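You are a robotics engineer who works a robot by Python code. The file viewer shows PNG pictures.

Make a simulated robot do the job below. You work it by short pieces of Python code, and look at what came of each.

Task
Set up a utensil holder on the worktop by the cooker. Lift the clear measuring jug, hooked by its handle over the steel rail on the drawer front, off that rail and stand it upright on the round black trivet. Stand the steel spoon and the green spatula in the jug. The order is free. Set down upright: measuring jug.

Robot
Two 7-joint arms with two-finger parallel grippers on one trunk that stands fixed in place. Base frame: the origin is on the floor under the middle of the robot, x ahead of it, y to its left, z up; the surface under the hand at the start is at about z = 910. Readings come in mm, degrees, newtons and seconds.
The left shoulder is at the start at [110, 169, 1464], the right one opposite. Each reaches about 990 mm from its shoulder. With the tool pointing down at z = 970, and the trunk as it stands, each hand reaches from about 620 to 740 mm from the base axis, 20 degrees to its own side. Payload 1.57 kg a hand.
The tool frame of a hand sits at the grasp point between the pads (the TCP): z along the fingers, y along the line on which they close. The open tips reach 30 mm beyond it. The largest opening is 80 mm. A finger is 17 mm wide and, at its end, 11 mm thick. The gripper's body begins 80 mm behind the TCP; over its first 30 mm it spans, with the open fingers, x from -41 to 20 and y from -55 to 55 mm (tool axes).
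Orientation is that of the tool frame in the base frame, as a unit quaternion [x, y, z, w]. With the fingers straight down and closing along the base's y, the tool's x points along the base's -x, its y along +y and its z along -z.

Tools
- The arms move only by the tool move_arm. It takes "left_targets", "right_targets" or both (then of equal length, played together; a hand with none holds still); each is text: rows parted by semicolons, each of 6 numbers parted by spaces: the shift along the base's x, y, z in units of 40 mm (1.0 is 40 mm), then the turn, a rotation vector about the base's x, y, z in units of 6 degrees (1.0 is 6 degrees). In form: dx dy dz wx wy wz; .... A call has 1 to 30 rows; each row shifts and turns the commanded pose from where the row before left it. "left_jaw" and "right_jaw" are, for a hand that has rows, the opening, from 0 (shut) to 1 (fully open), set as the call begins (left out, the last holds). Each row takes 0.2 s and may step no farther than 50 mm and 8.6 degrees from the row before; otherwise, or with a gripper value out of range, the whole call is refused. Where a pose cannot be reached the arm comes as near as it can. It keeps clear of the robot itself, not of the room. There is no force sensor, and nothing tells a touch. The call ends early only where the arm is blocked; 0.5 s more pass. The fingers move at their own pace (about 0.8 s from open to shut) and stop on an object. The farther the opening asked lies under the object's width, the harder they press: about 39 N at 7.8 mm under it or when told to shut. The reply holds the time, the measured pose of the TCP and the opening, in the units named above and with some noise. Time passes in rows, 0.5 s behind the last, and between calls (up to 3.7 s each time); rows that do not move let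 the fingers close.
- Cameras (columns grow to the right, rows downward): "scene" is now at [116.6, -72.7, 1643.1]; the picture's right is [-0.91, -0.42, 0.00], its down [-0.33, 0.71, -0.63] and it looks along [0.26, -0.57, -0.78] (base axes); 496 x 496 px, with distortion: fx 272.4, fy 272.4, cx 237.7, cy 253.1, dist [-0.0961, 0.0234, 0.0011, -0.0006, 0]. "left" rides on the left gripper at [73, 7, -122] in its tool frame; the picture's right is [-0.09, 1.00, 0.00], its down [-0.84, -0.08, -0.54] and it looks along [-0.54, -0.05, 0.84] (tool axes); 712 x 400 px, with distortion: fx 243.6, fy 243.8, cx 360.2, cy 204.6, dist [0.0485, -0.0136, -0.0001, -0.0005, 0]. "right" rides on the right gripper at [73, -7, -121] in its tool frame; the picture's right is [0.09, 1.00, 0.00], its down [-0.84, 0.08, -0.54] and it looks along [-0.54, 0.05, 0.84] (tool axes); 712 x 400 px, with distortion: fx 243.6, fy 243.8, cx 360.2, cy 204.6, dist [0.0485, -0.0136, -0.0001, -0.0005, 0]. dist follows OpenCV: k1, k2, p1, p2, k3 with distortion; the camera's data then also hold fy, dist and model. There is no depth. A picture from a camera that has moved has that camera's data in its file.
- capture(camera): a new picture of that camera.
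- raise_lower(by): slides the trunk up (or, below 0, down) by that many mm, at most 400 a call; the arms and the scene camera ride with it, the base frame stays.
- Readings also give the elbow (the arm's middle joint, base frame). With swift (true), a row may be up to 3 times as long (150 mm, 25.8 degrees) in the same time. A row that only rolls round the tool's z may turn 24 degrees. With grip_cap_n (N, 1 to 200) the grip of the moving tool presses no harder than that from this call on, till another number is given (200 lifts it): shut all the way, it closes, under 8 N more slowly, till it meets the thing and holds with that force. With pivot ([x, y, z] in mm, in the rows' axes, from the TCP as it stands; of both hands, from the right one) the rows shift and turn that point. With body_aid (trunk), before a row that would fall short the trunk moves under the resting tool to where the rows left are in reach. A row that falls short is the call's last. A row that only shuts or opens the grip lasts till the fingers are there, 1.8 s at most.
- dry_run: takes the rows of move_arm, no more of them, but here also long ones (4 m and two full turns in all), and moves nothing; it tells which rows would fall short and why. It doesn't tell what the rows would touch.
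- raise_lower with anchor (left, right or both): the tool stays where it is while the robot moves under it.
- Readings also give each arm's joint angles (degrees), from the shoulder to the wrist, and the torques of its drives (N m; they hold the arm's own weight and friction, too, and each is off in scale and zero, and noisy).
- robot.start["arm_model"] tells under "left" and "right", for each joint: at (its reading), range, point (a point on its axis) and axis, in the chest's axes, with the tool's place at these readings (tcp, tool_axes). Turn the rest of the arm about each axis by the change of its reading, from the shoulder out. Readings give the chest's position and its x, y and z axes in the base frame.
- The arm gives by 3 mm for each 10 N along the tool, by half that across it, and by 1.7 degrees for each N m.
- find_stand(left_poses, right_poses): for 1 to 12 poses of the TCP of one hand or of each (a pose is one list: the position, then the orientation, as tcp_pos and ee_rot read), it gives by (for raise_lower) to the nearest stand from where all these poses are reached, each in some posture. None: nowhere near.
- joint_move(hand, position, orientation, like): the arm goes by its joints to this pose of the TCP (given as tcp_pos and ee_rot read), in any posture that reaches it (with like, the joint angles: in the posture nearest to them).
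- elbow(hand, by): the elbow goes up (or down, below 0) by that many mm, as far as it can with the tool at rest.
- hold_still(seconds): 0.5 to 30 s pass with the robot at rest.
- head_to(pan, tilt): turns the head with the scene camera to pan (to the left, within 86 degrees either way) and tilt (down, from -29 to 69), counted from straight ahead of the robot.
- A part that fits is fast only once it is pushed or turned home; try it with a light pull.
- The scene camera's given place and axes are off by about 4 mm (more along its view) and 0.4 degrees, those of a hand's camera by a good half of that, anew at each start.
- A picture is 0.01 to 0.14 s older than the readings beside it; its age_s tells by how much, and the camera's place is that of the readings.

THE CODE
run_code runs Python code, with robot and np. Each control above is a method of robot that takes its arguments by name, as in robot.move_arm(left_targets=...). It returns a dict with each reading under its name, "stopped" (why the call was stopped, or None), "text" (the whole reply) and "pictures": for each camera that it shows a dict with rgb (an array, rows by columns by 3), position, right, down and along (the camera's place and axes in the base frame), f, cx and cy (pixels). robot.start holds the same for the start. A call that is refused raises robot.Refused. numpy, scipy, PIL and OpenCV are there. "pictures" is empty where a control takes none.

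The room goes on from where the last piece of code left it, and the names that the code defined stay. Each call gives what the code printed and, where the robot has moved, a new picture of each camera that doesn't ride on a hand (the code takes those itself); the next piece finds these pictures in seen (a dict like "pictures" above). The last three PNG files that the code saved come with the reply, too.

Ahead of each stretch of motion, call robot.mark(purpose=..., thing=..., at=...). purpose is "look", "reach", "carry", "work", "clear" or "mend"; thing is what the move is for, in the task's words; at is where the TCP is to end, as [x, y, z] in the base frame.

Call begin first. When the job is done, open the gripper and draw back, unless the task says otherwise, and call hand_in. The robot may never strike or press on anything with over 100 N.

Request:
begin()

```text
The code runs in /workdir/runs/start0.
time_s: 0.0
left_tcp_pos: [582.5, -119.0, 1127.4]
left_ee_rot: [0.001, 1.0, 0.001, -0.001]
left_opening: 80.2
left_joint angles: [18.6, 37.5, -32.6, 0.1, -159.5, 33.2, -131.6]
left_joint torques: [-0.25, 13.48, 2.9, 4.29, 0.04, 0.07, -0.09]
left_elbow: [448.8, 28.7, 1395.8]
right_tcp_pos: [291.1, -714.5, 1195.7]
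right_ee_rot: [0.0, 1.0, 0.001, -0.001]
right_opening: 80.0
right_joint angles: [37.2, 35.4, 22.0, 4.4, -12.6, -39.5, -86.2]
right_joint torques: [-0.38, 11.0, -1.35, 3.05, -0.02, 0.18, -0.07]
right_elbow: [278.7, -518.6, 1417.5]
trunk travel left (down, up): [-778.0, 112.0]
chest position: [3.9, -3.1, 1379.6]
chest axes: [[1.0, -0.0004, -0.0026], [0.0004, 1.0, 0.0018], [0.0026, -0.0018, 1.0]]
head pan, tilt: [-65.1, 51.1]
at 0 s; pictures: scene
```

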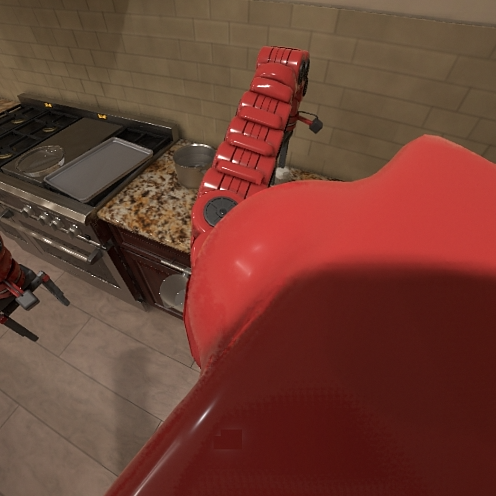

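```python
from PIL import Image
import json
print(robot.start.keys())
for k,v in robot.start.items():
    if k not in('pictures',): print(k, v)
def save(p,name,scale=2):
    im=Image.fromarray(p['rgb']); im=im.resize((im.width*scale,im.height*scale),Image.LANCZOS); im.save(name)
P={}
for c in ['scene','left','right']:
    r=robot.capture(camera=c); p=r['pictures'][c]; P[c]=p
    print({k:v for k,v in p.items() if k!='rgb'})
    save(p,c+'.png')
```

```text
dict_keys(['stopped', 'text', 'time_s', 'left_tcp_pos', 'left_ee_rot', 'left_opening', 'left_joint angles', 'left_joint torques', 'left_elbow', 'right_tcp_pos', 'right_ee_rot', 'right_opening', 'right_joint angles', 'right_joint torques', 'right_elbow', 'trunk travel left (down, up)', 'chest position', 'chest axes', 'head pan, tilt', 'pictures', 'arm_model'])
stopped None
text time_s: 0.0
left_tcp_pos: [582.5, -119.0, 1127.4]
left_ee_rot: [0.001, 1.0, 0.001, -0.001]
left_opening: 80.2
left_joint angles: [18.6, 37.5, -32.6, 0.1, -159.5, 33.2, -131.6]
left_joint torques: [-0.25, 13.48, 2.9, 4.29, 0.04, 0.07, -0.09]
left_elbow: [448.8, 28.7, 1395.8]
right_tcp_pos: [291.1, -714.5, 1195.7]
right_ee_rot: [0.0, 1.0, 0.001, -0.001]
right_opening: 80.0
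right_joint angles: [37.2, 35.4, 22.0, 4.4, -12.6, -39.5, -86.2]
right_joint torques: [-0.38, 11.0, -1.35, 3.05, -0.02, 0.18, -0.07]
right_elbow: [278.7, -518.6, 1417.5]
trunk travel left (down, up): [-778.0, 112.0]
chest position: [3.9, -3.1, 1379.6]
chest axes: [[1.0, -0.0004, -0.0026], [0.0004, 1.0, 0.0018], [0.0026, -0.0018, 1.0]]
head pan, tilt: [-65.1, 51.1]
time_s 0.0
left_tcp_pos [582.5, -119.0, 1127.4]
left_ee_rot [0.001, 1.0, 0.001, -0.001]
left_opening 80.2
left_joint angles [18.6, 37.5, -32.6, 0.1, -159.5, 33.2, -131.6]
left_joint torques [-0.25, 13.48, 2.9, 4.29, 0.04, 0.07, -0.09]
left_elbow [448.8, 28.7, 1395.8]
right_tcp_pos [291.1, -714.5, 1195.7]
right_ee_rot [0.0, 1.0, 0.001, -0.001]
right_opening 80.0
right_joint angles [37.2, 35.4, 22.0, 4.4, -12.6, -39.5, -86.2]
right_joint torques [-0.38, 11.0, -1.35, 3.05, -0.02, 0.18, -0.07]
right_elbow [278.7, -518.6, 1417.5]
trunk travel left (down, up) [-778.0, 112.0]
chest position [3.9, -3.1, 1379.6]
chest axes [[1.0, -0.0004, -0.0026], [0.0004, 1.0, 0.0018], [0.0026, -0.0018, 1.0]]
head pan, tilt [-65.1, 51.1]
arm_model {'left': {'at': [18.56, 37.47, -32.56, 0.14, -159.47, 33.23, -131.61], 'range': [[-141.0, 141.0], [-24.0, 37.0], [-36.0, 36.0], [-17.0, 37.0], [-164.0, 164.0], [-39.0, 39.0], [-172.0, 172.0]], 'point': [[106.1, 172.0, 85.5], [192.4, 200.6, -59.9], [295.2, 202.5, -19.2], [446.2, 33.0, 19.2], [483.9, -9.5, 29.2], [575.8, -112.9, -32.3], [576.0, -113.1, -92.3]], 'axis': [[-0.0026, 0.0018, 1.0], [0.9551, -2.8439, 0.0077], [-0.728, -0.2395, 1.8473], [-2.6403, -2.6659, -1.3862], [-0.6536, 0.7369, -0.1723], [2.244, 1.9911, 0.0036], [-0.0037, 0.0024, 1.0]], 'slides': [False, False, False, False, False, False, False], 'tcp': [576.6, -113.4, -247.3], 'tool_axes': [[-1.0, 0.0005, -0.0037], [0.0005, 1.0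, -0.0024], [0.0037, -0.0024, -1.0]]}, 'right': {'at': [37.17, 35.36, 22.02, 4.38, -12.58, -39.53, -86.17], 'range': [[-141.0, 141.0], [-24.0, 37.0], [-36.0, 36.0], [-17.0, 37.0], [-164.0, 164.0], [-39.0, 39.0], [-172.0, 172.0]], 'point': [[106.1, -166.7, 86.2], [176.4, -220.0, -64.6], [248.2, -301.5, -33.5], [272.0, -518.4, 37.6], [275.2, -568.8, 65.2], [284.8, -709.6, 36.4], [285.0, -709.8, -23.6]], 'axis': [[0.0026, -0.0018, -1.0], [-1.8127, -2.3904, -0.0004], [0.4461, -0.3379, -1.9201], [-3.8645, -0.6782, -0.7785], [0.0567, -0.8749, 0.4809], [-2.9933, -0.2001, -0.0114], [0.004, -0.0024, -1.0]], 'slides': [False, False, False, False, False, False, False], 'tcp': [285.6, -710.2, -178.6], 'tool_axes': [[-1.0, 0.0, -0.004], [0.0, 1.0, -0.0024], [0.004, -0.0024, -1.0]]}}
{'position': array([ 116.6,  -72.7, 1643.1]), 'right': array([-0.9075, -0.4201,  0.0016]), 'down': array([-0.3285,  0.7072, -0.626 ]), 'along': array([ 0.2619, -0.5686, -0.7798]), 'f': 272.4, 'cx': 237.7, 'cy': 253.1, 'fy': 272.4, 'dist': array([-0.0961,  0.0234,  0.0011, -0.0006,  0.    ]), 'model': 'radial', 'age_s': 0.021}
{'position': array([ 509.5, -110.7, 1250.1]), 'right': array([0.0935, 0.9957, 0.0022]), 'down': array([ 0.837 , -0.0797,  0.5414]), 'along': array([ 0.5392, -0.0488, -0.8408]), 'f': 243.6, 'cx': 360.2, 'cy': 204.6, 'fy': 243.8, 'dist': array([ 0.0485, -0.0136, -0.0001, -0.0005,  0.    ]), 'model': 'radial', 'age_s': 0.041}
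{'position': array([ 220.4, -720.2, 1317.5]), 'right': array([-0.0919,  0.9958,  0.0022]), 'down': array([0.8377, 0.0761, 0.5407]), 'along': array([ 0.5382,  0.0515, -0.8412]), 'f': 243.6, 'cx': 360.2, 'cy': 204.6, 'fy': 243.8, 'dist': array([ 0.0485, -0.0136, -0.0001, -0.0005,  0.    ]), 'model': 'radial', 'age_s': 0.028}
at 0 s; pictures: scene.png, left.png, right.png
```

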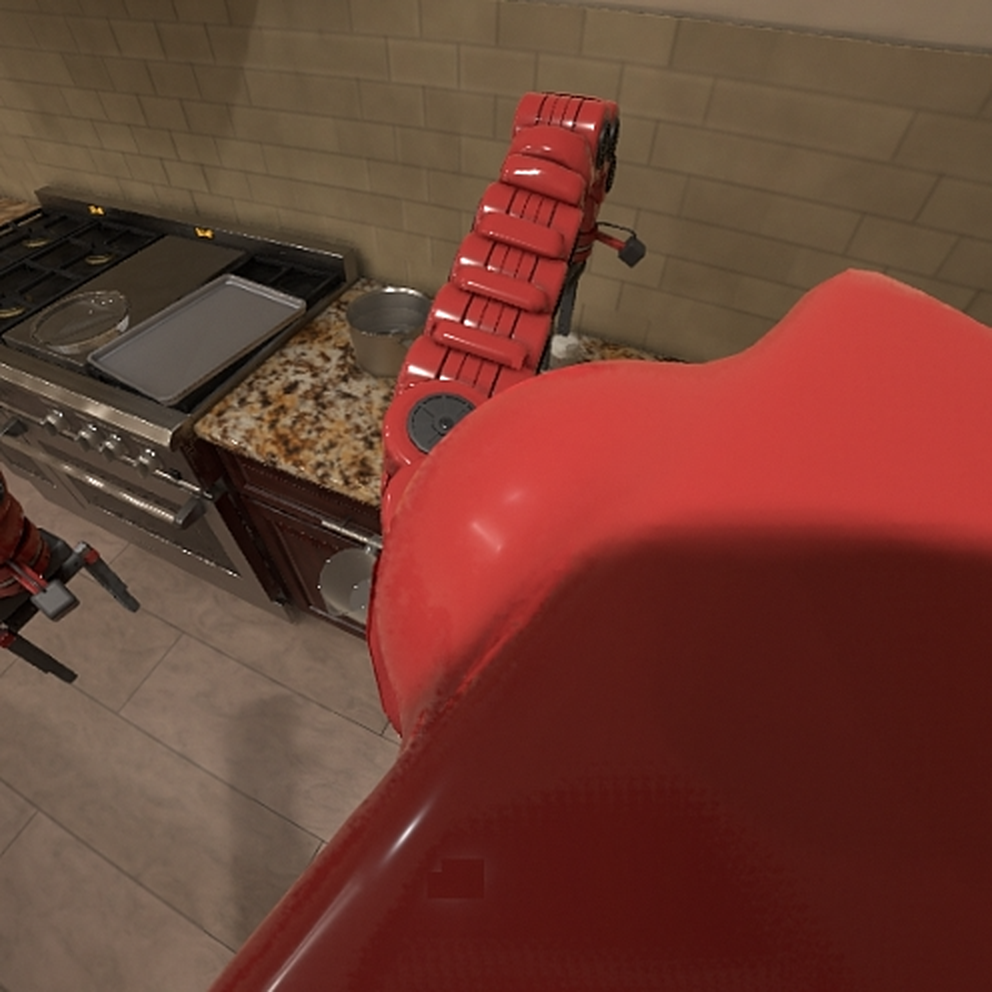

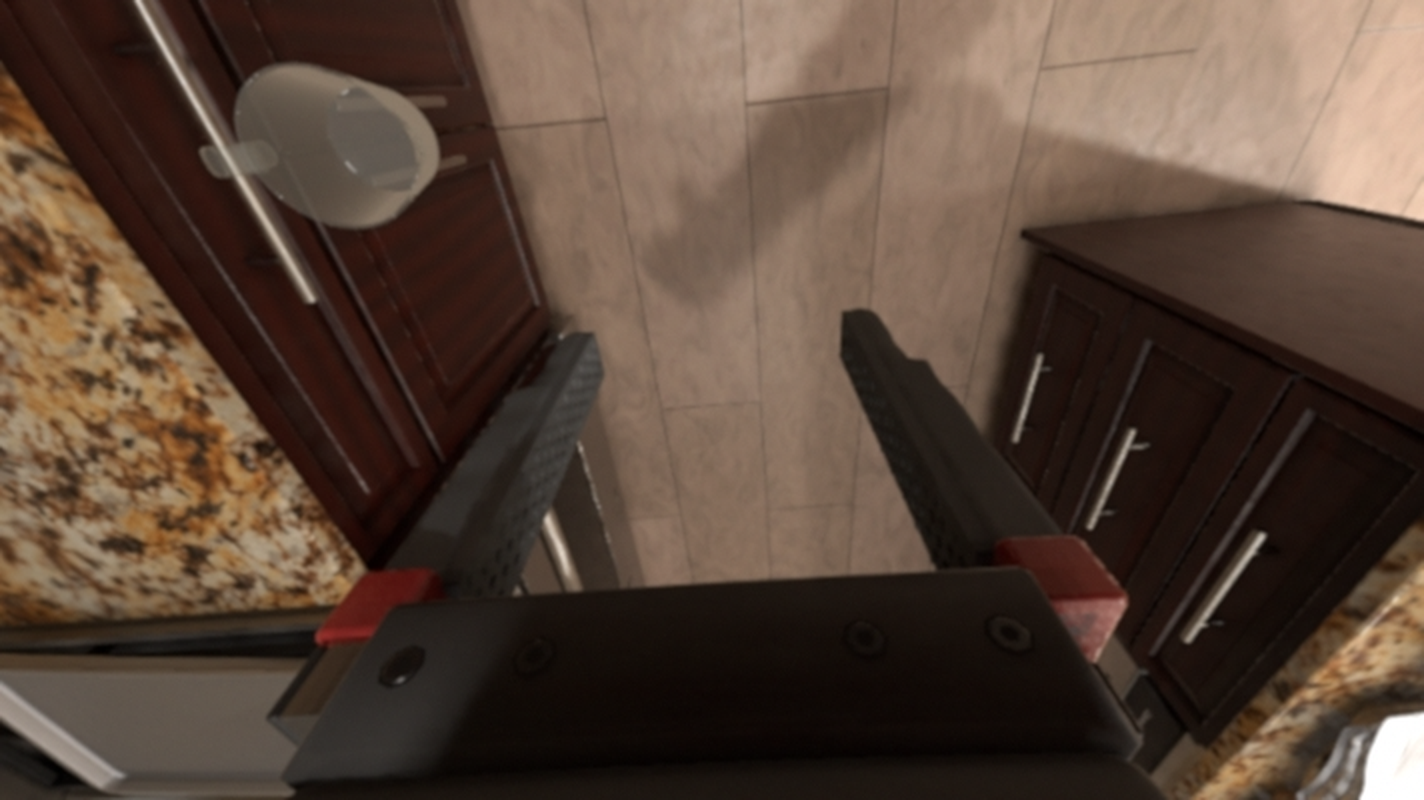

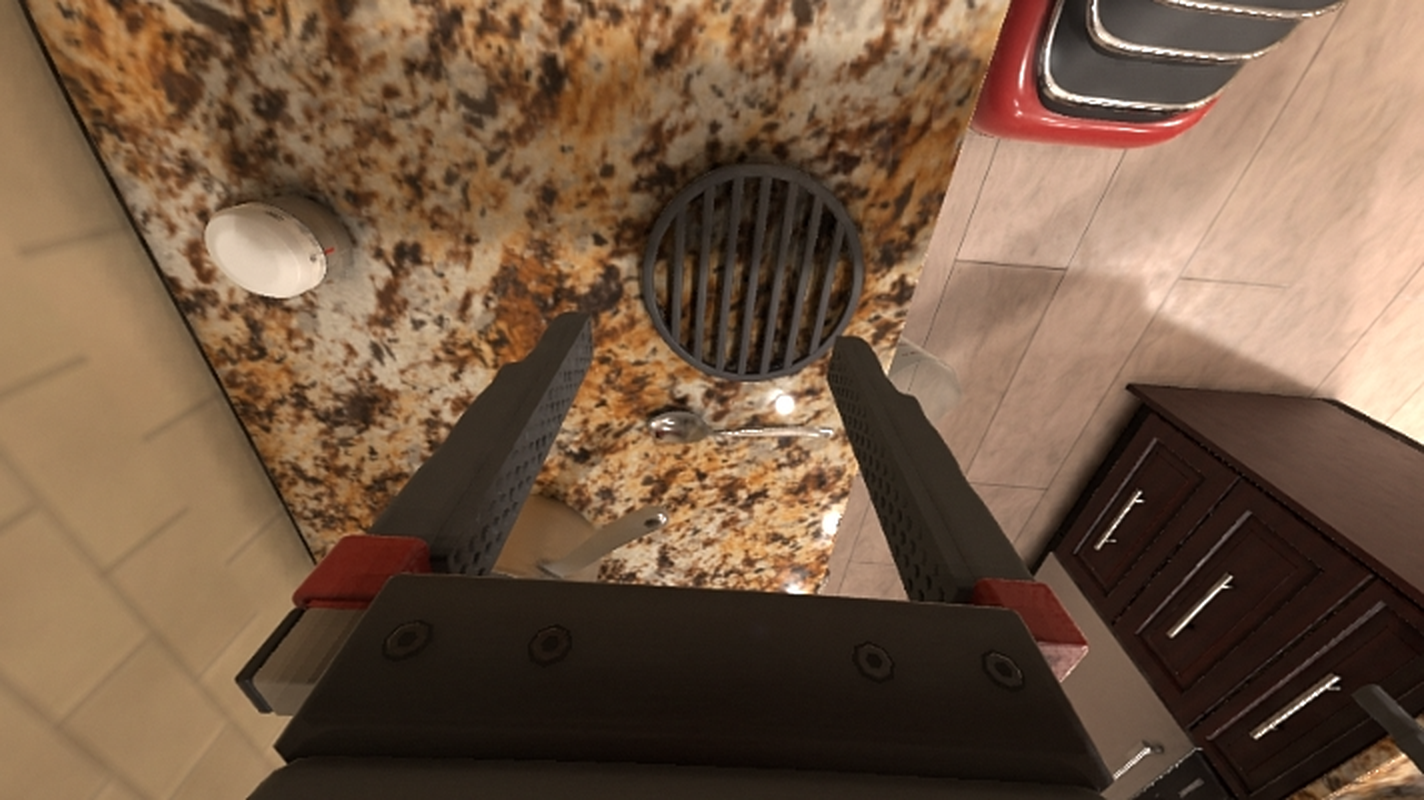

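```python
import cv2
from scipy.spatial.transform import Rotation as R
np.set_printoptions(precision=1,suppress=True)
def Kof(p): return np.array([[p['f'],0,p['cx']],[0,p['fy'],p['cy']],[0,0,1.]])
def Rof(p): return np.array([p['right'],p['down'],p['along']]).T
def ray(p,u,v):
    n=cv2.undistortPointsIter(np.array([[[u,v]]],float),Kof(p),np.array(p['dist'],float),None,None,(cv2.TERM_CRITERIA_COUNT|cv2.TERM_CRITERIA_EPS,100,1e-9))[0,0]
    d=Rof(p)@np.array([n[0],n[1],1.]); return np.array(p['position'],float),d/np.linalg.norm(d)
def onp(p,u,v,val,ax=2):
    o,d=ray(p,u,v); return o+d*(val-o[ax])/d[ax]
def proj(p,X):
    X=np.atleast_2d(np.array(X,float)); c=(X-p['position'])@Rof(p)
    uv,_=cv2.projectPoints(c,np.zeros(3),np.zeros(3),Kof(p),np.array(p['dist'],float)); return uv[:,0,:]
def tri(*obs):
    A=np.zeros((3,3));b=np.zeros(3);rs=[]
    for p,u,v in obs:
        o,d=ray(p,u,v);M=np.eye(3)-np.outer(d,d);A+=M;b+=M@o;rs.append((o,M))
    X=np.linalg.solve(A,b); return X,[round(float(np.linalg.norm(M@(X-o))),1) for o,M in rs]
def crop(p,box,name,s=6,grid=10,gamma=1.0):
    from PIL import ImageDraw
    a=p['rgb']
    if gamma!=1: a=(255*(a/255.)**gamma).astype(np.uint8)
    im=Image.fromarray(a).crop(box); im=im.resize((im.width*s,im.height*s),Image.BICUBIC)
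    d=ImageDraw.Draw(im)
    for u in range((box[0]//grid+1)*grid,box[2],grid):
        x=(u-box[0]+.5)*s; d.line([(x,0),(x,8)],fill=(0,255,255)); d.text((x+2,8),str(u),fill=(0,255,255))
    for v in range((box[1]//grid+1)*grid,box[3],grid):
        y=(v-box[1]+.5)*s; d.line([(0,y),(8,y)],fill=(0,255,255)); d.text((10,y-4),str(v),fill=(0,255,255))
    im.save(name); return im
r=P['right']
for n,(u,v) in dict(trivet=(753,271),trivL=(643,271),trivR=(864,271),spoonbowl=(648,427),spoonend=(834,432),edge1=(1008,0),edge2=(890,370),edge3=(820,590),timer=(300,240),wall=(30,20),wall2=(315,560),pothandle=(660,518)).items():
    print(n,onp(r,u/2,v/2,910))
l=P['left']
for u,v in [(0,65),(370,570)]: print(onp(l,u/2,v/2,910))
s=P['scene']
for u,v in [(196,430),(380,505),(355,280)]: print(onp(s,u/2,v/2,910))
crop(l,(60,0,260,170),'a.png',6,gamma=.7)
crop(s,(140,240,210,320),'b.png',12,gamma=.7)
crop(r,(240,160,500,310),'c.png',5,gamma=.8)
```

```text
trivet [ 341.6 -680.7  910. ]
trivL [ 350.2 -772.4  910. ]
trivR [ 333.5 -588.2  910. ]
spoonbowl [ 509.2 -766.6  910. ]
spoonend [ 498.2 -576.9  910. ]
edge1 [ 158.6 -542.2  910. ]
edge2 [ 423.  -540.3  910. ]
edge3 [ 746.  -541.4  910. ]
timer [  352.9 -1041.    910. ]
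wall [  226.9 -1161.6   910. ]
wall2 [  737.9 -1157.5   910. ]
pothandle [ 636.2 -751.1  910. ]
[ 463.8 -506.9  910. ]
[ 887.8 -504.2  910. ]
[ 952.1 -549.6  910. ]
[ 513.9 -540.1  910. ]
[  980.7 -1176.    910. ]
at 0 s; pictures: a.png, b.png, c.png
```

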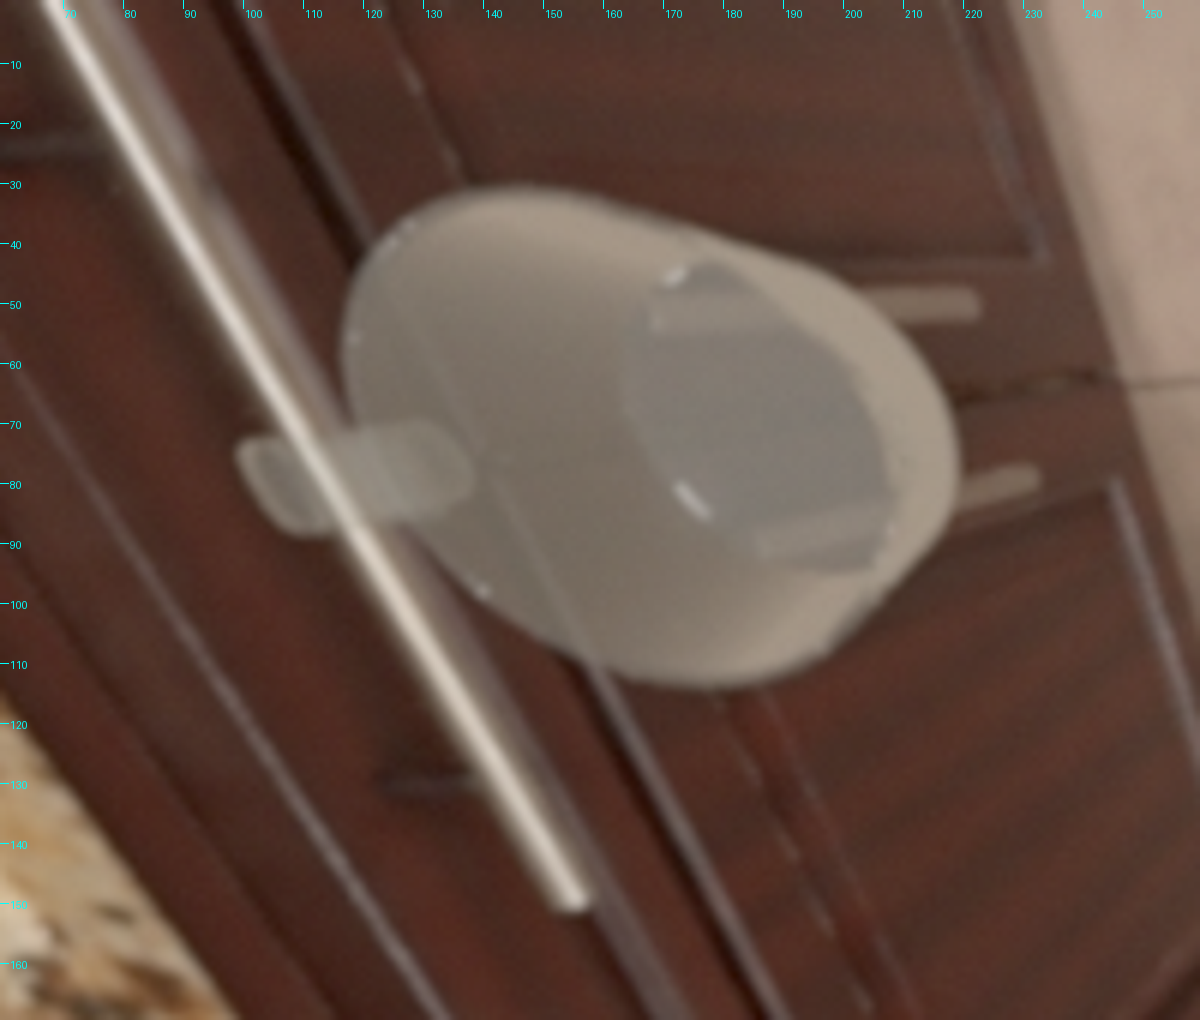

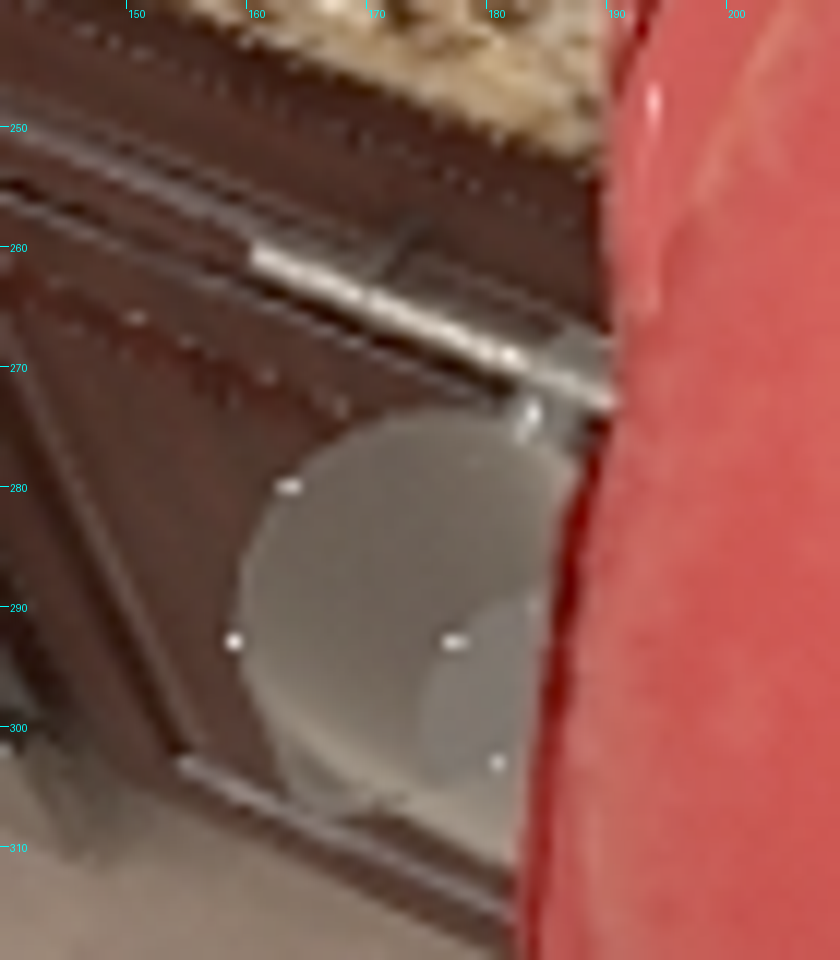

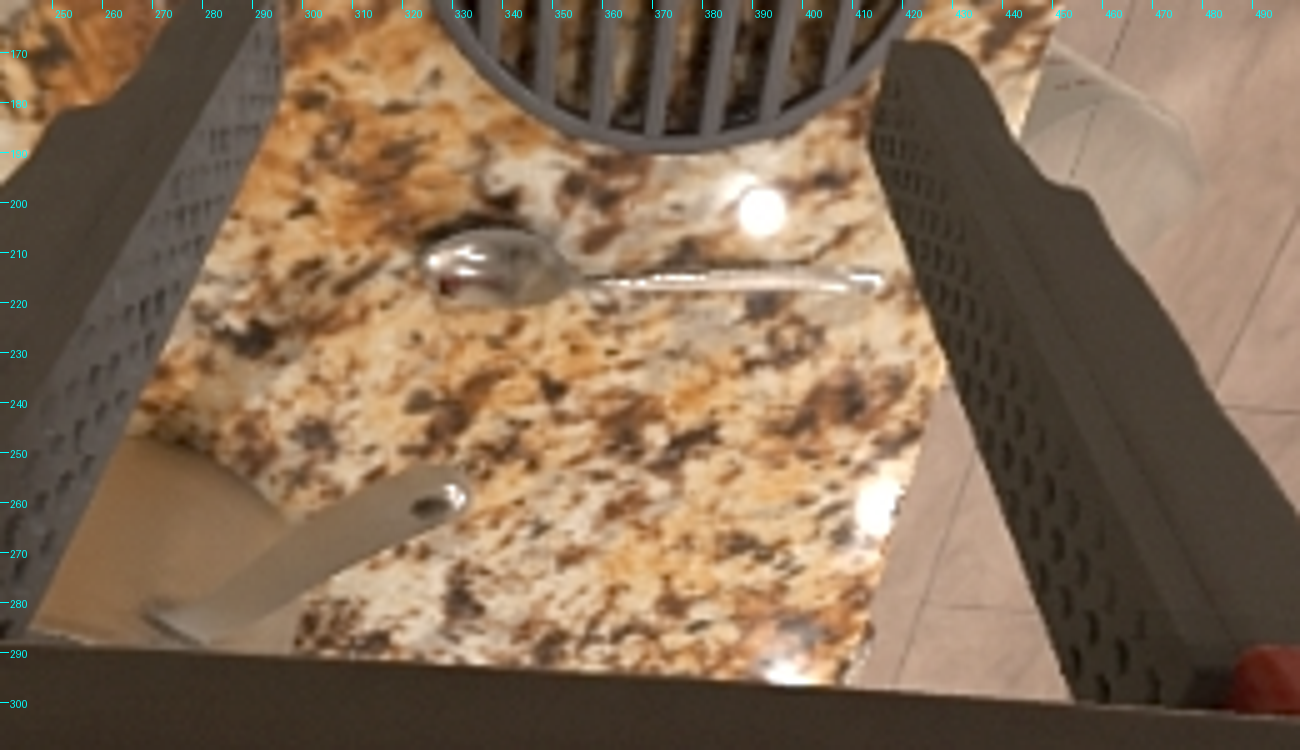

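```python
print(tri((l,155,150.5),(s,160.5,260.7)))
crop(s,(150,120,360,230),'a.png',6,gamma=.8)
crop(r,(250,0,520,100),'b.png',5,gamma=.8)
crop(r,(100,150,330,330),'c.png',5,gamma=.8)
```

```text
(array([ 648.3, -517.5,  800.6]), [9.1, 9.1])
at 0 s; pictures: a.png, b.png, c.png
```

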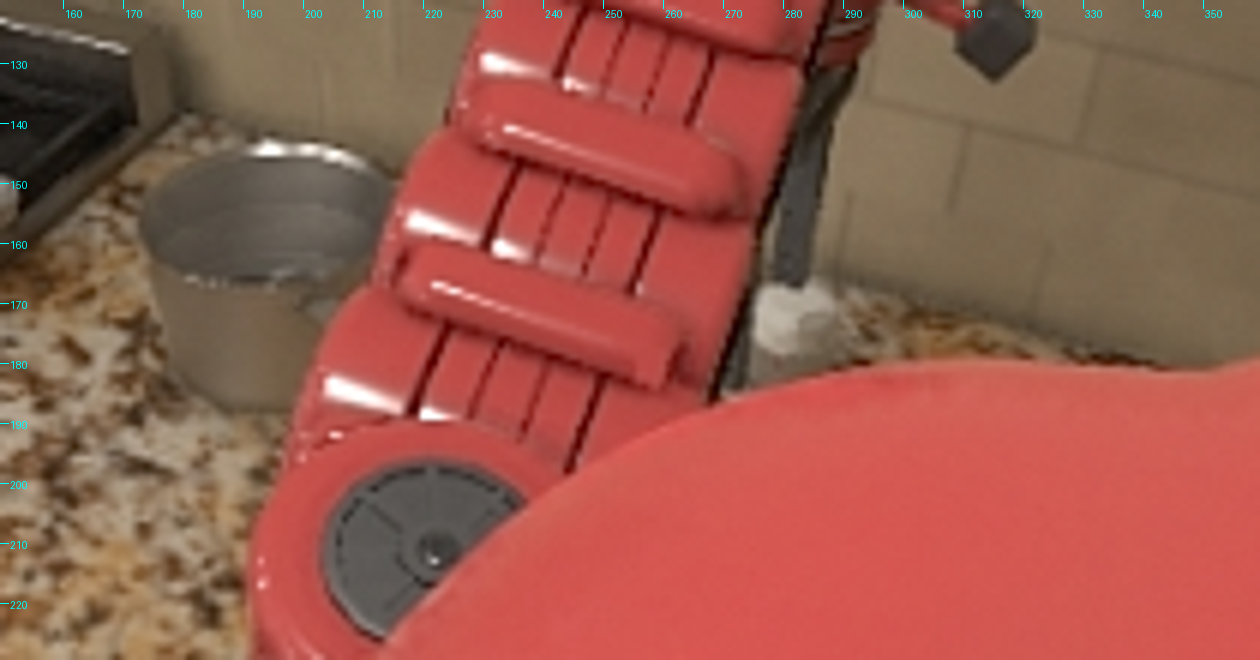

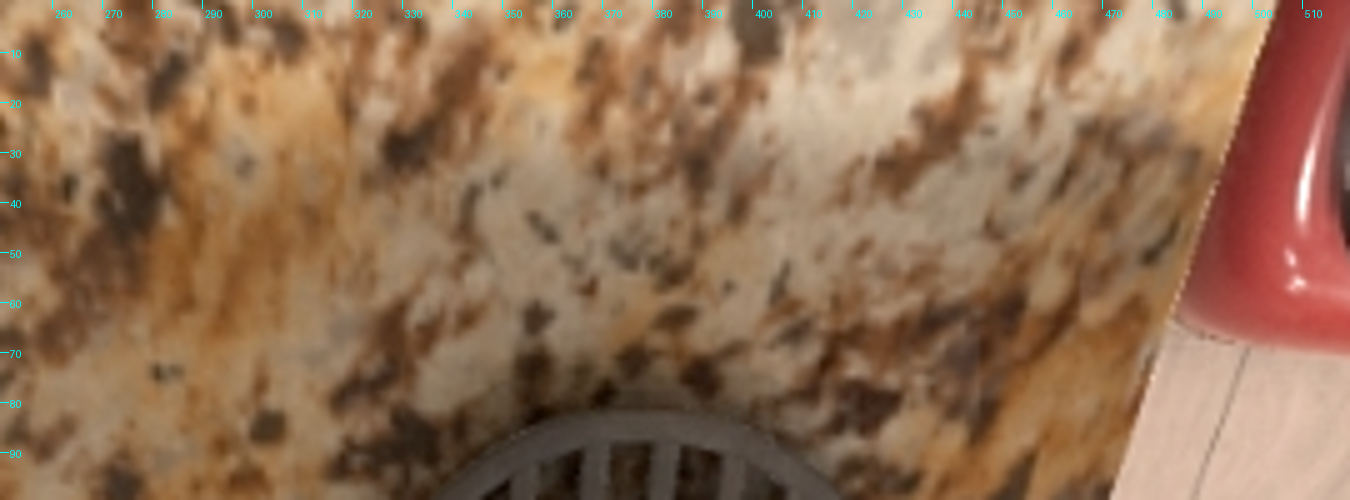

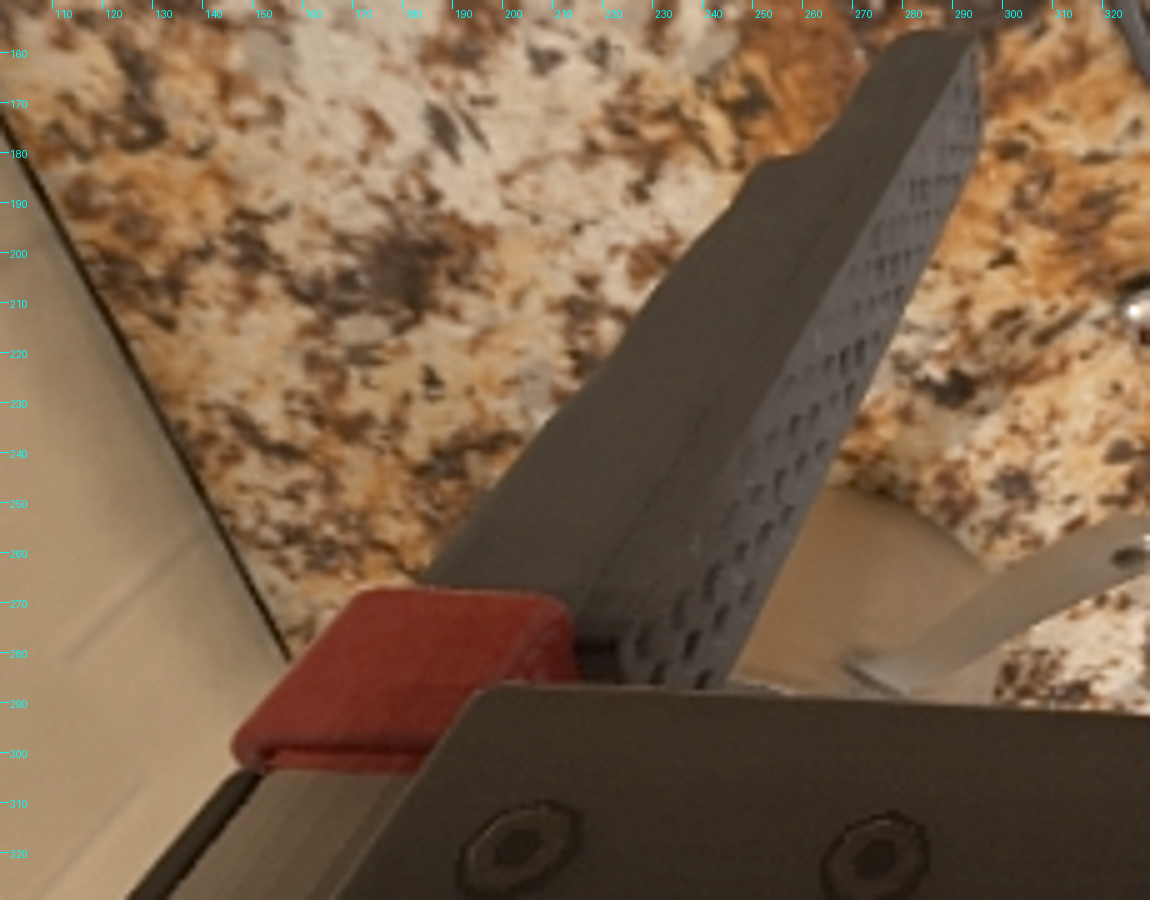

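```python
def cap(c,n=1):
    ps=[robot.capture(camera=c)['pictures'][c] for i in range(n)]
    p=dict(ps[0])
    for k in ['position','right','down','along']: p[k]=np.mean([q[k] for q in ps],0)
    p['rgb']=np.clip(np.mean([q['rgb'].astype(float) for q in ps],0)+.5,0,255).astype(np.uint8)
    return p
l0=cap('left',6); r0=cap('right',6); s0=cap('scene',6)
def cropc(p,box,name,s=8,grid=10,lo=None,hi=None,pts=None,sharp=0):
    from PIL import ImageDraw
    a=p['rgb'].astype(float)
    if sharp: a=a+sharp*(a-cv2.GaussianBlur(a,(0,0),1.5))
    sub=a[box[1]:box[3],box[0]:box[2]]
    lo=np.percentile(sub,1) if lo is None else lo; hi=np.percentile(sub,99) if hi is None else hi
    sub=np.clip((sub-lo)/(hi-lo)*255,0,255).astype(np.uint8)
    im=Image.fromarray(sub); im=im.resize((im.width*s,im.height*s),Image.BICUBIC)
    d=ImageDraw.Draw(im)
    for u in range((box[0]//grid+1)*grid,box[2],grid):
        x=(u-box[0]+.5)*s; d.line([(x,0),(x,8)],fill=(0,255,255)); d.text((x+2,8),str(u),fill=(0,255,255))
    for v in range((box[1]//grid+1)*grid,box[3],grid):
        y=(v-box[1]+.5)*s; d.line([(0,y),(8,y)],fill=(0,255,255)); d.text((10,y-4),str(v),fill=(0,255,255))
    if pts is not None:
        for u,v in pts:
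            x=(u-box[0]+.5)*s;y=(v-box[1]+.5)*s; d.ellipse([x-1.2,y-1.2,x+1.2,y+1.2],fill=(0,255,0))
    im.save(name)
cropc(l0,(90,20,230,125),'a.png',9,sharp=1.5,lo=30,hi=180)
cropc(s0,(150,250,200,320),'b.png',14,sharp=.5,lo=20,hi=170)
cropc(r0,(430,155,495,225),'c.png',14,sharp=.5,lo=90,hi=210)
```

```text
at 0 s; pictures: a.png, b.png, c.png
```

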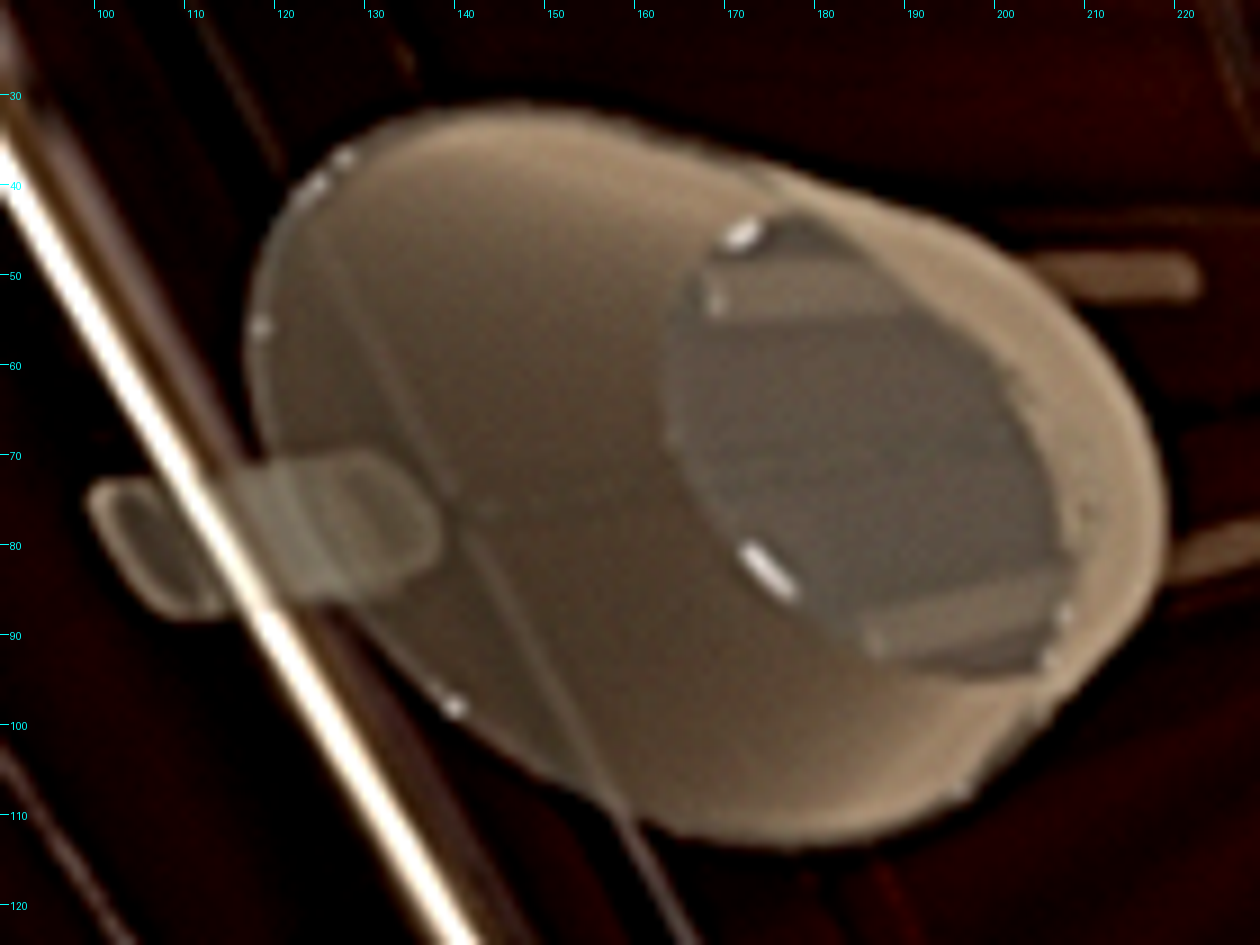

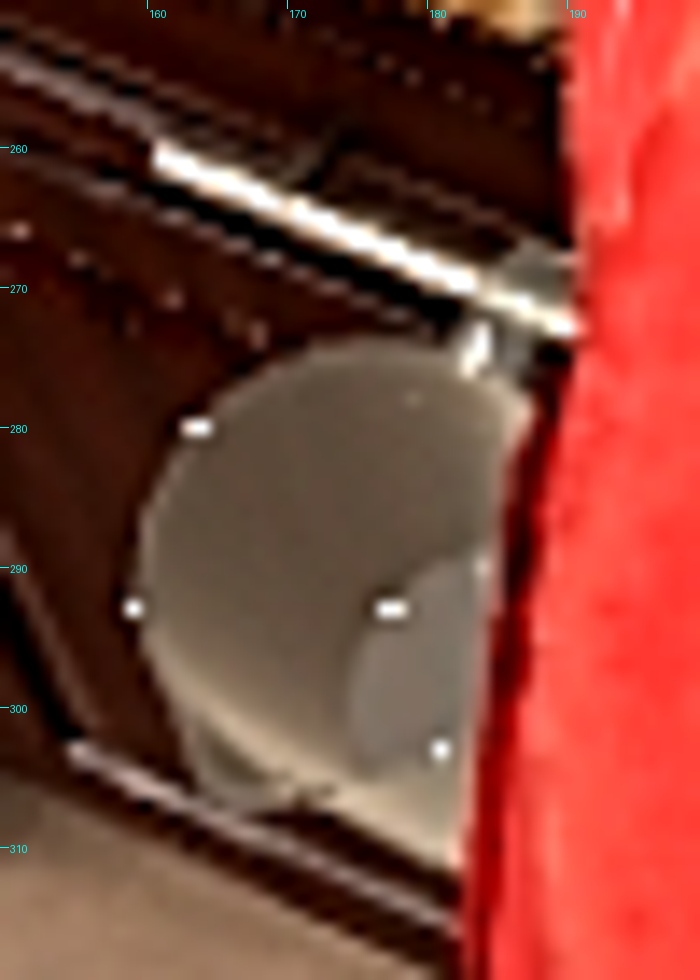

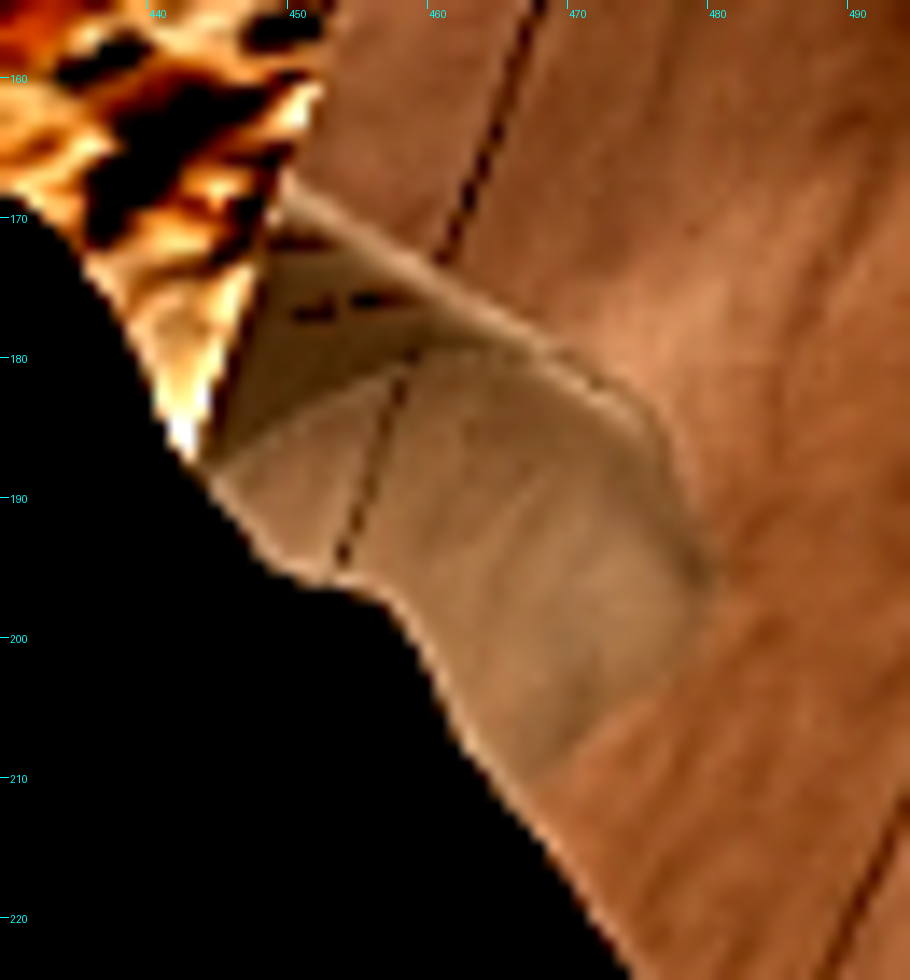

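```python
from scipy.optimize import least_squares
print('spout',tri((l0,210,77),(s0,165.5,307),(r0,480.5,196)))
def circ(C,Rm,r,z=0,n=360):
    t=np.linspace(0,2*np.pi,n); return C+(np.c_[r*np.cos(t),r*np.sin(t),np.full(n,z)])@Rm.T
def cdist(p,pts,X):
    uv=proj(p,X); out=[]
    for q in pts:
        i=np.argmin(((uv-q)**2).sum(1)); j=min(i,len(uv)-2); t=uv[j+1]-uv[j]; t/=np.linalg.norm(t)
        e=np.array(q)-uv[i]; out.append(t[0]*e[1]-t[1]*e[0])
    return out
Lrim=[(117,57),(119,46),(123,39.5),(130,34.5),(140,31.3),(149,30.7),(160,32.5),(170,36.5),(119,70),(128,87),(139,98.5),(150,106),(165,112),(177,114),(188,112),(196,108),(204,99.5)]
Lbi=[(163,62),(164,69),(170,78),(178,87),(188,92.5),(198,95),(166,50),(172,45),(178,43)]
Lbo=[(219,78),(217,68),(211,58),(203,50),(218,87)]
Srim=[(159.3,291),(160.5,285),(163.5,279.5),(169,275.3),(176,273.5),(182,274.5),(187,278),(160,296)]
Sbi=[(174.5,300),(175.5,295),(178,291.5),(183,289)]
Rrim=[(444,188.5),(450,184),(457,180.5),(464,179)]
def res(x):
    C=x[:3];Rm=R.from_rotvec([x[3],x[4],0],degrees=True).as_matrix();rt,rb,h=x[5:8]
    s_=dict(s0); s_['position']=s0['position']+x[8:11]
    o=cdist(l0,Lrim,circ(C,Rm,rt))+cdist(l0,Lbi,circ(C,Rm,rb-3,-h+4))+cdist(l0,Lbo,circ(C,Rm,rb,-h))+cdist(s_,Srim,circ(C,Rm,rt))+cdist(s_,Sbi,circ(C,Rm,rb-3,-h+4))
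    return np.r_[o,x[8:11]/8*.5]
f=least_squares(res,[520,-440,790,-15,0,65,50,130,0,0,0]); print(f.x,np.sqrt(np.mean(f.fun**2)))
x=f.x;C=x[:3];Rm=R.from_rotvec([x[3],x[4],0],degrees=True).as_matrix();rt,rb,h=x[5:8]
M=np.r_[circ(C,Rm,rt,0,90),circ(C,Rm,rb,-h,90)]
cropc(l0,(90,20,230,125),'a.png',9,sharp=1.5,lo=30,hi=180,pts=proj(l0,M))
cropc(s0,(150,250,200,320),'b.png',14,sharp=.5,lo=20,hi=170,pts=proj(s0,M))
cropc(r0,(410,145,495,225),'c.png',12,sharp=.5,lo=90,hi=210,pts=proj(r0,M))
```

```text
spout (array([ 531.8, -374.4,  765. ]), [2.1, 10.0, 11.5])
[ 524.5 -426.1  798.4  -14.4    0.1   57.7   48.9  139.6   -8.3   12.7
  -10.1] 0.343731432831558
at 0 s; pictures: a.png, b.png, c.png
```

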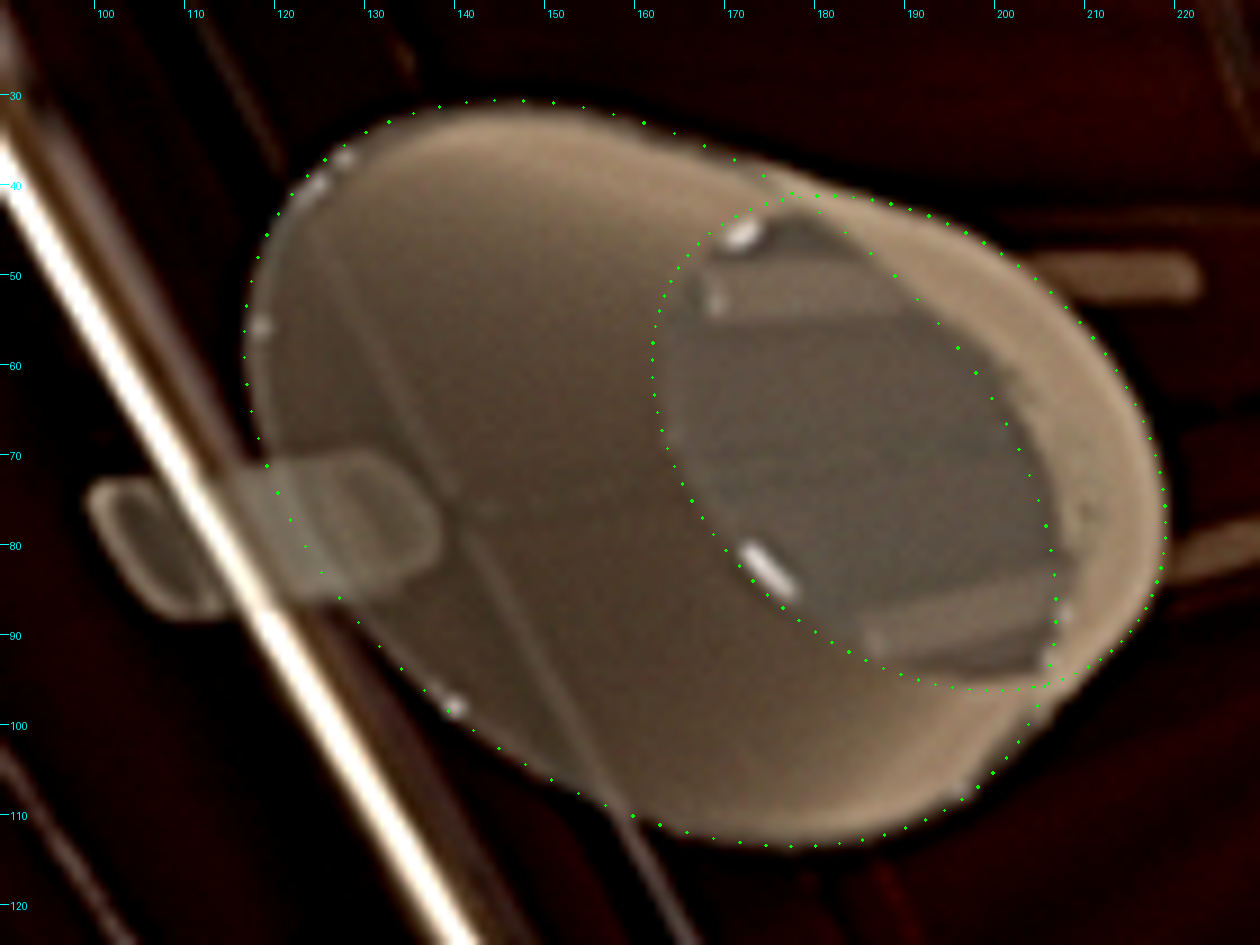

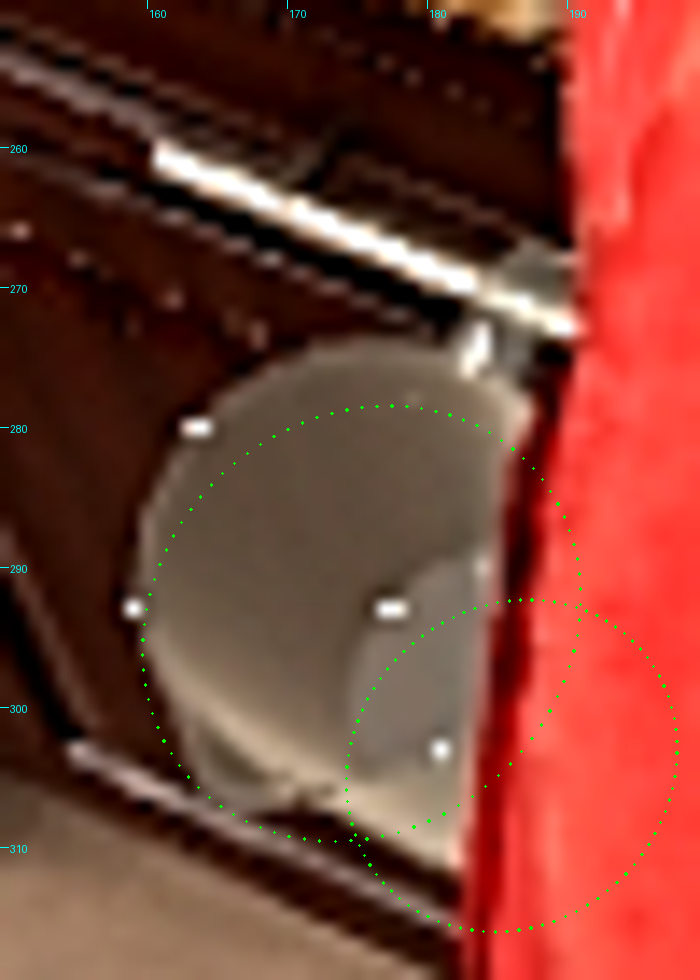

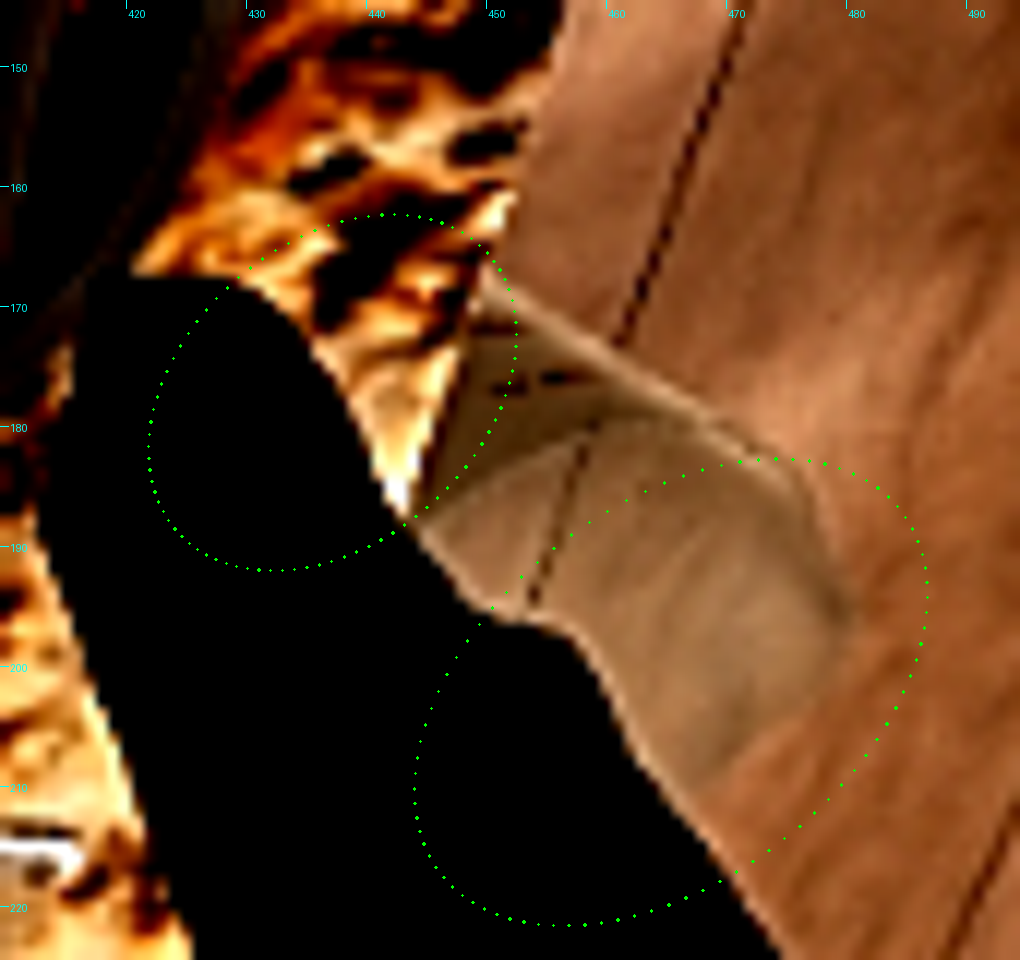

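```python
def pert(p,e):
    q=dict(p); q['position']=p['position']+e[:3]; Q=R.from_rotvec(e[3:6],degrees=True).as_matrix()
    for k in['right','down','along']: q[k]=Q@p[k]
    return q
Rrim=[(444,188.5),(450,184),(457,180.5),(464,179),(470,210),(474,205)][:4]
def res(x):
    C=x[:3];Rm=R.from_rotvec([x[3],x[4],0],degrees=True).as_matrix();rt,rb,h=x[5:8]
    s_=pert(s0,x[8:14]);l_=pert(l0,x[14:20]);r_=pert(r0,x[20:26])
    o=cdist(l_,Lrim,circ(C,Rm,rt))+cdist(l_,Lbi,circ(C,Rm,rb-3,-h+4))+cdist(l_,Lbo,circ(C,Rm,rb,-h))+cdist(s_,Srim,circ(C,Rm,rt))+cdist(s_,Sbi,circ(C,Rm,rb-3,-h+4))+cdist(r_,Rrim,circ(C,Rm,rt))
    sp=C+Rm@x[26:29]
    o+=list(proj(l_,sp)[0]-(210,77))+list(proj(s_,sp)[0]-(165.5,307))+list(proj(r_,sp)[0]-(480.5,196))
    o[-6:]=[.4*t for t in o[-6:]]
    w=np.array([4,4,4,.4,.4,.4])
    return np.r_[np.array(o)/.5,x[8:14]/w,x[14:20]/w*1.8,x[20:26]/w*1.8]
f=least_squares(res,np.r_[525,-440,780,-15,0,60,50,140,np.zeros(18),0,70,0]); print(f.x,np.sqrt(np.mean(f.fun**2)))
x=f.x;C=x[:3];Rm=R.from_rotvec([x[3],x[4],0],degrees=True).as_matrix();rt,rb,h=x[5:8]
M=np.r_[circ(C,Rm,rt,0,90),circ(C,Rm,rb,-h,90)]
s_=pert(s0,x[8:14]);l_=pert(l0,x[14:20]);r_=pert(r0,x[20:26])
cropc(r0,(410,145,495,225),'c.png',12,sharp=.5,lo=90,hi=210,pts=proj(r_,M))
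print('rail end',tri((l_,155,150.5),(s_,160.5,260.7)))
for u,v in [(99.5,74),(108,88),(131,70),(138,78),(113,77)]: print((u,v),onp(l_,u,v,C[0],0))
for zz in (800,810,820,830,840): print(zz,onp(l_,155,150.5,zz),onp(l_,68,0,zz),onp(l_,102,81,zz),onp(l_,135,77,zz))
```

```text
[ 526.2 -439.3  781.8  -14.2    0.2   59.9   50.7  143.4   -3.2    1.1
   -2.3    0.4    0.6   -0.2    0.6   -0.4    0.5   -0.1   -0.     0.1
    0.4    0.     0.2   -0.    -0.1   -0.1    5.4   68.6   -4.7] 0.7205843433217354
rail end (array([ 647.7, -523.4,  783.7]), [0.5, 0.5])
(99.5, 74) [  526.2 -1281.8   -20.5]
(108, 88) [ 526.2 -369.5  969.9]
(131, 70) [  526.2 -1484.   -454. ]
(138, 78) [ 526.2 -478.   789.7]
(113, 77) [ 526.2 -672.7  612.9]
800 [ 643.3 -509.5  800. ] [ 425.7 -509.6  800. ] [ 525.5 -528.7  800. ] [ 524.1 -473.6  800. ]
810 [ 640.3 -500.7  810. ] [ 427.6 -500.8  810. ] [ 525.2 -519.5  810. ] [ 523.8 -465.6  810. ]
820 [ 637.4 -491.8  820. ] [ 429.4 -491.9  820. ] [ 524.8 -510.2  820. ] [ 523.5 -457.5  820. ]
830 [ 634.4 -483.   830. ] [ 431.3 -483.1  830. ] [ 524.5 -500.9  830. ] [ 523.2 -449.5  830. ]
840 [ 631.5 -474.2  840. ] [ 433.2 -474.2  840. ] [ 524.1 -491.6  840. ] [ 522.9 -441.4  840. ]
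at 0 s; pictures: c.png
```

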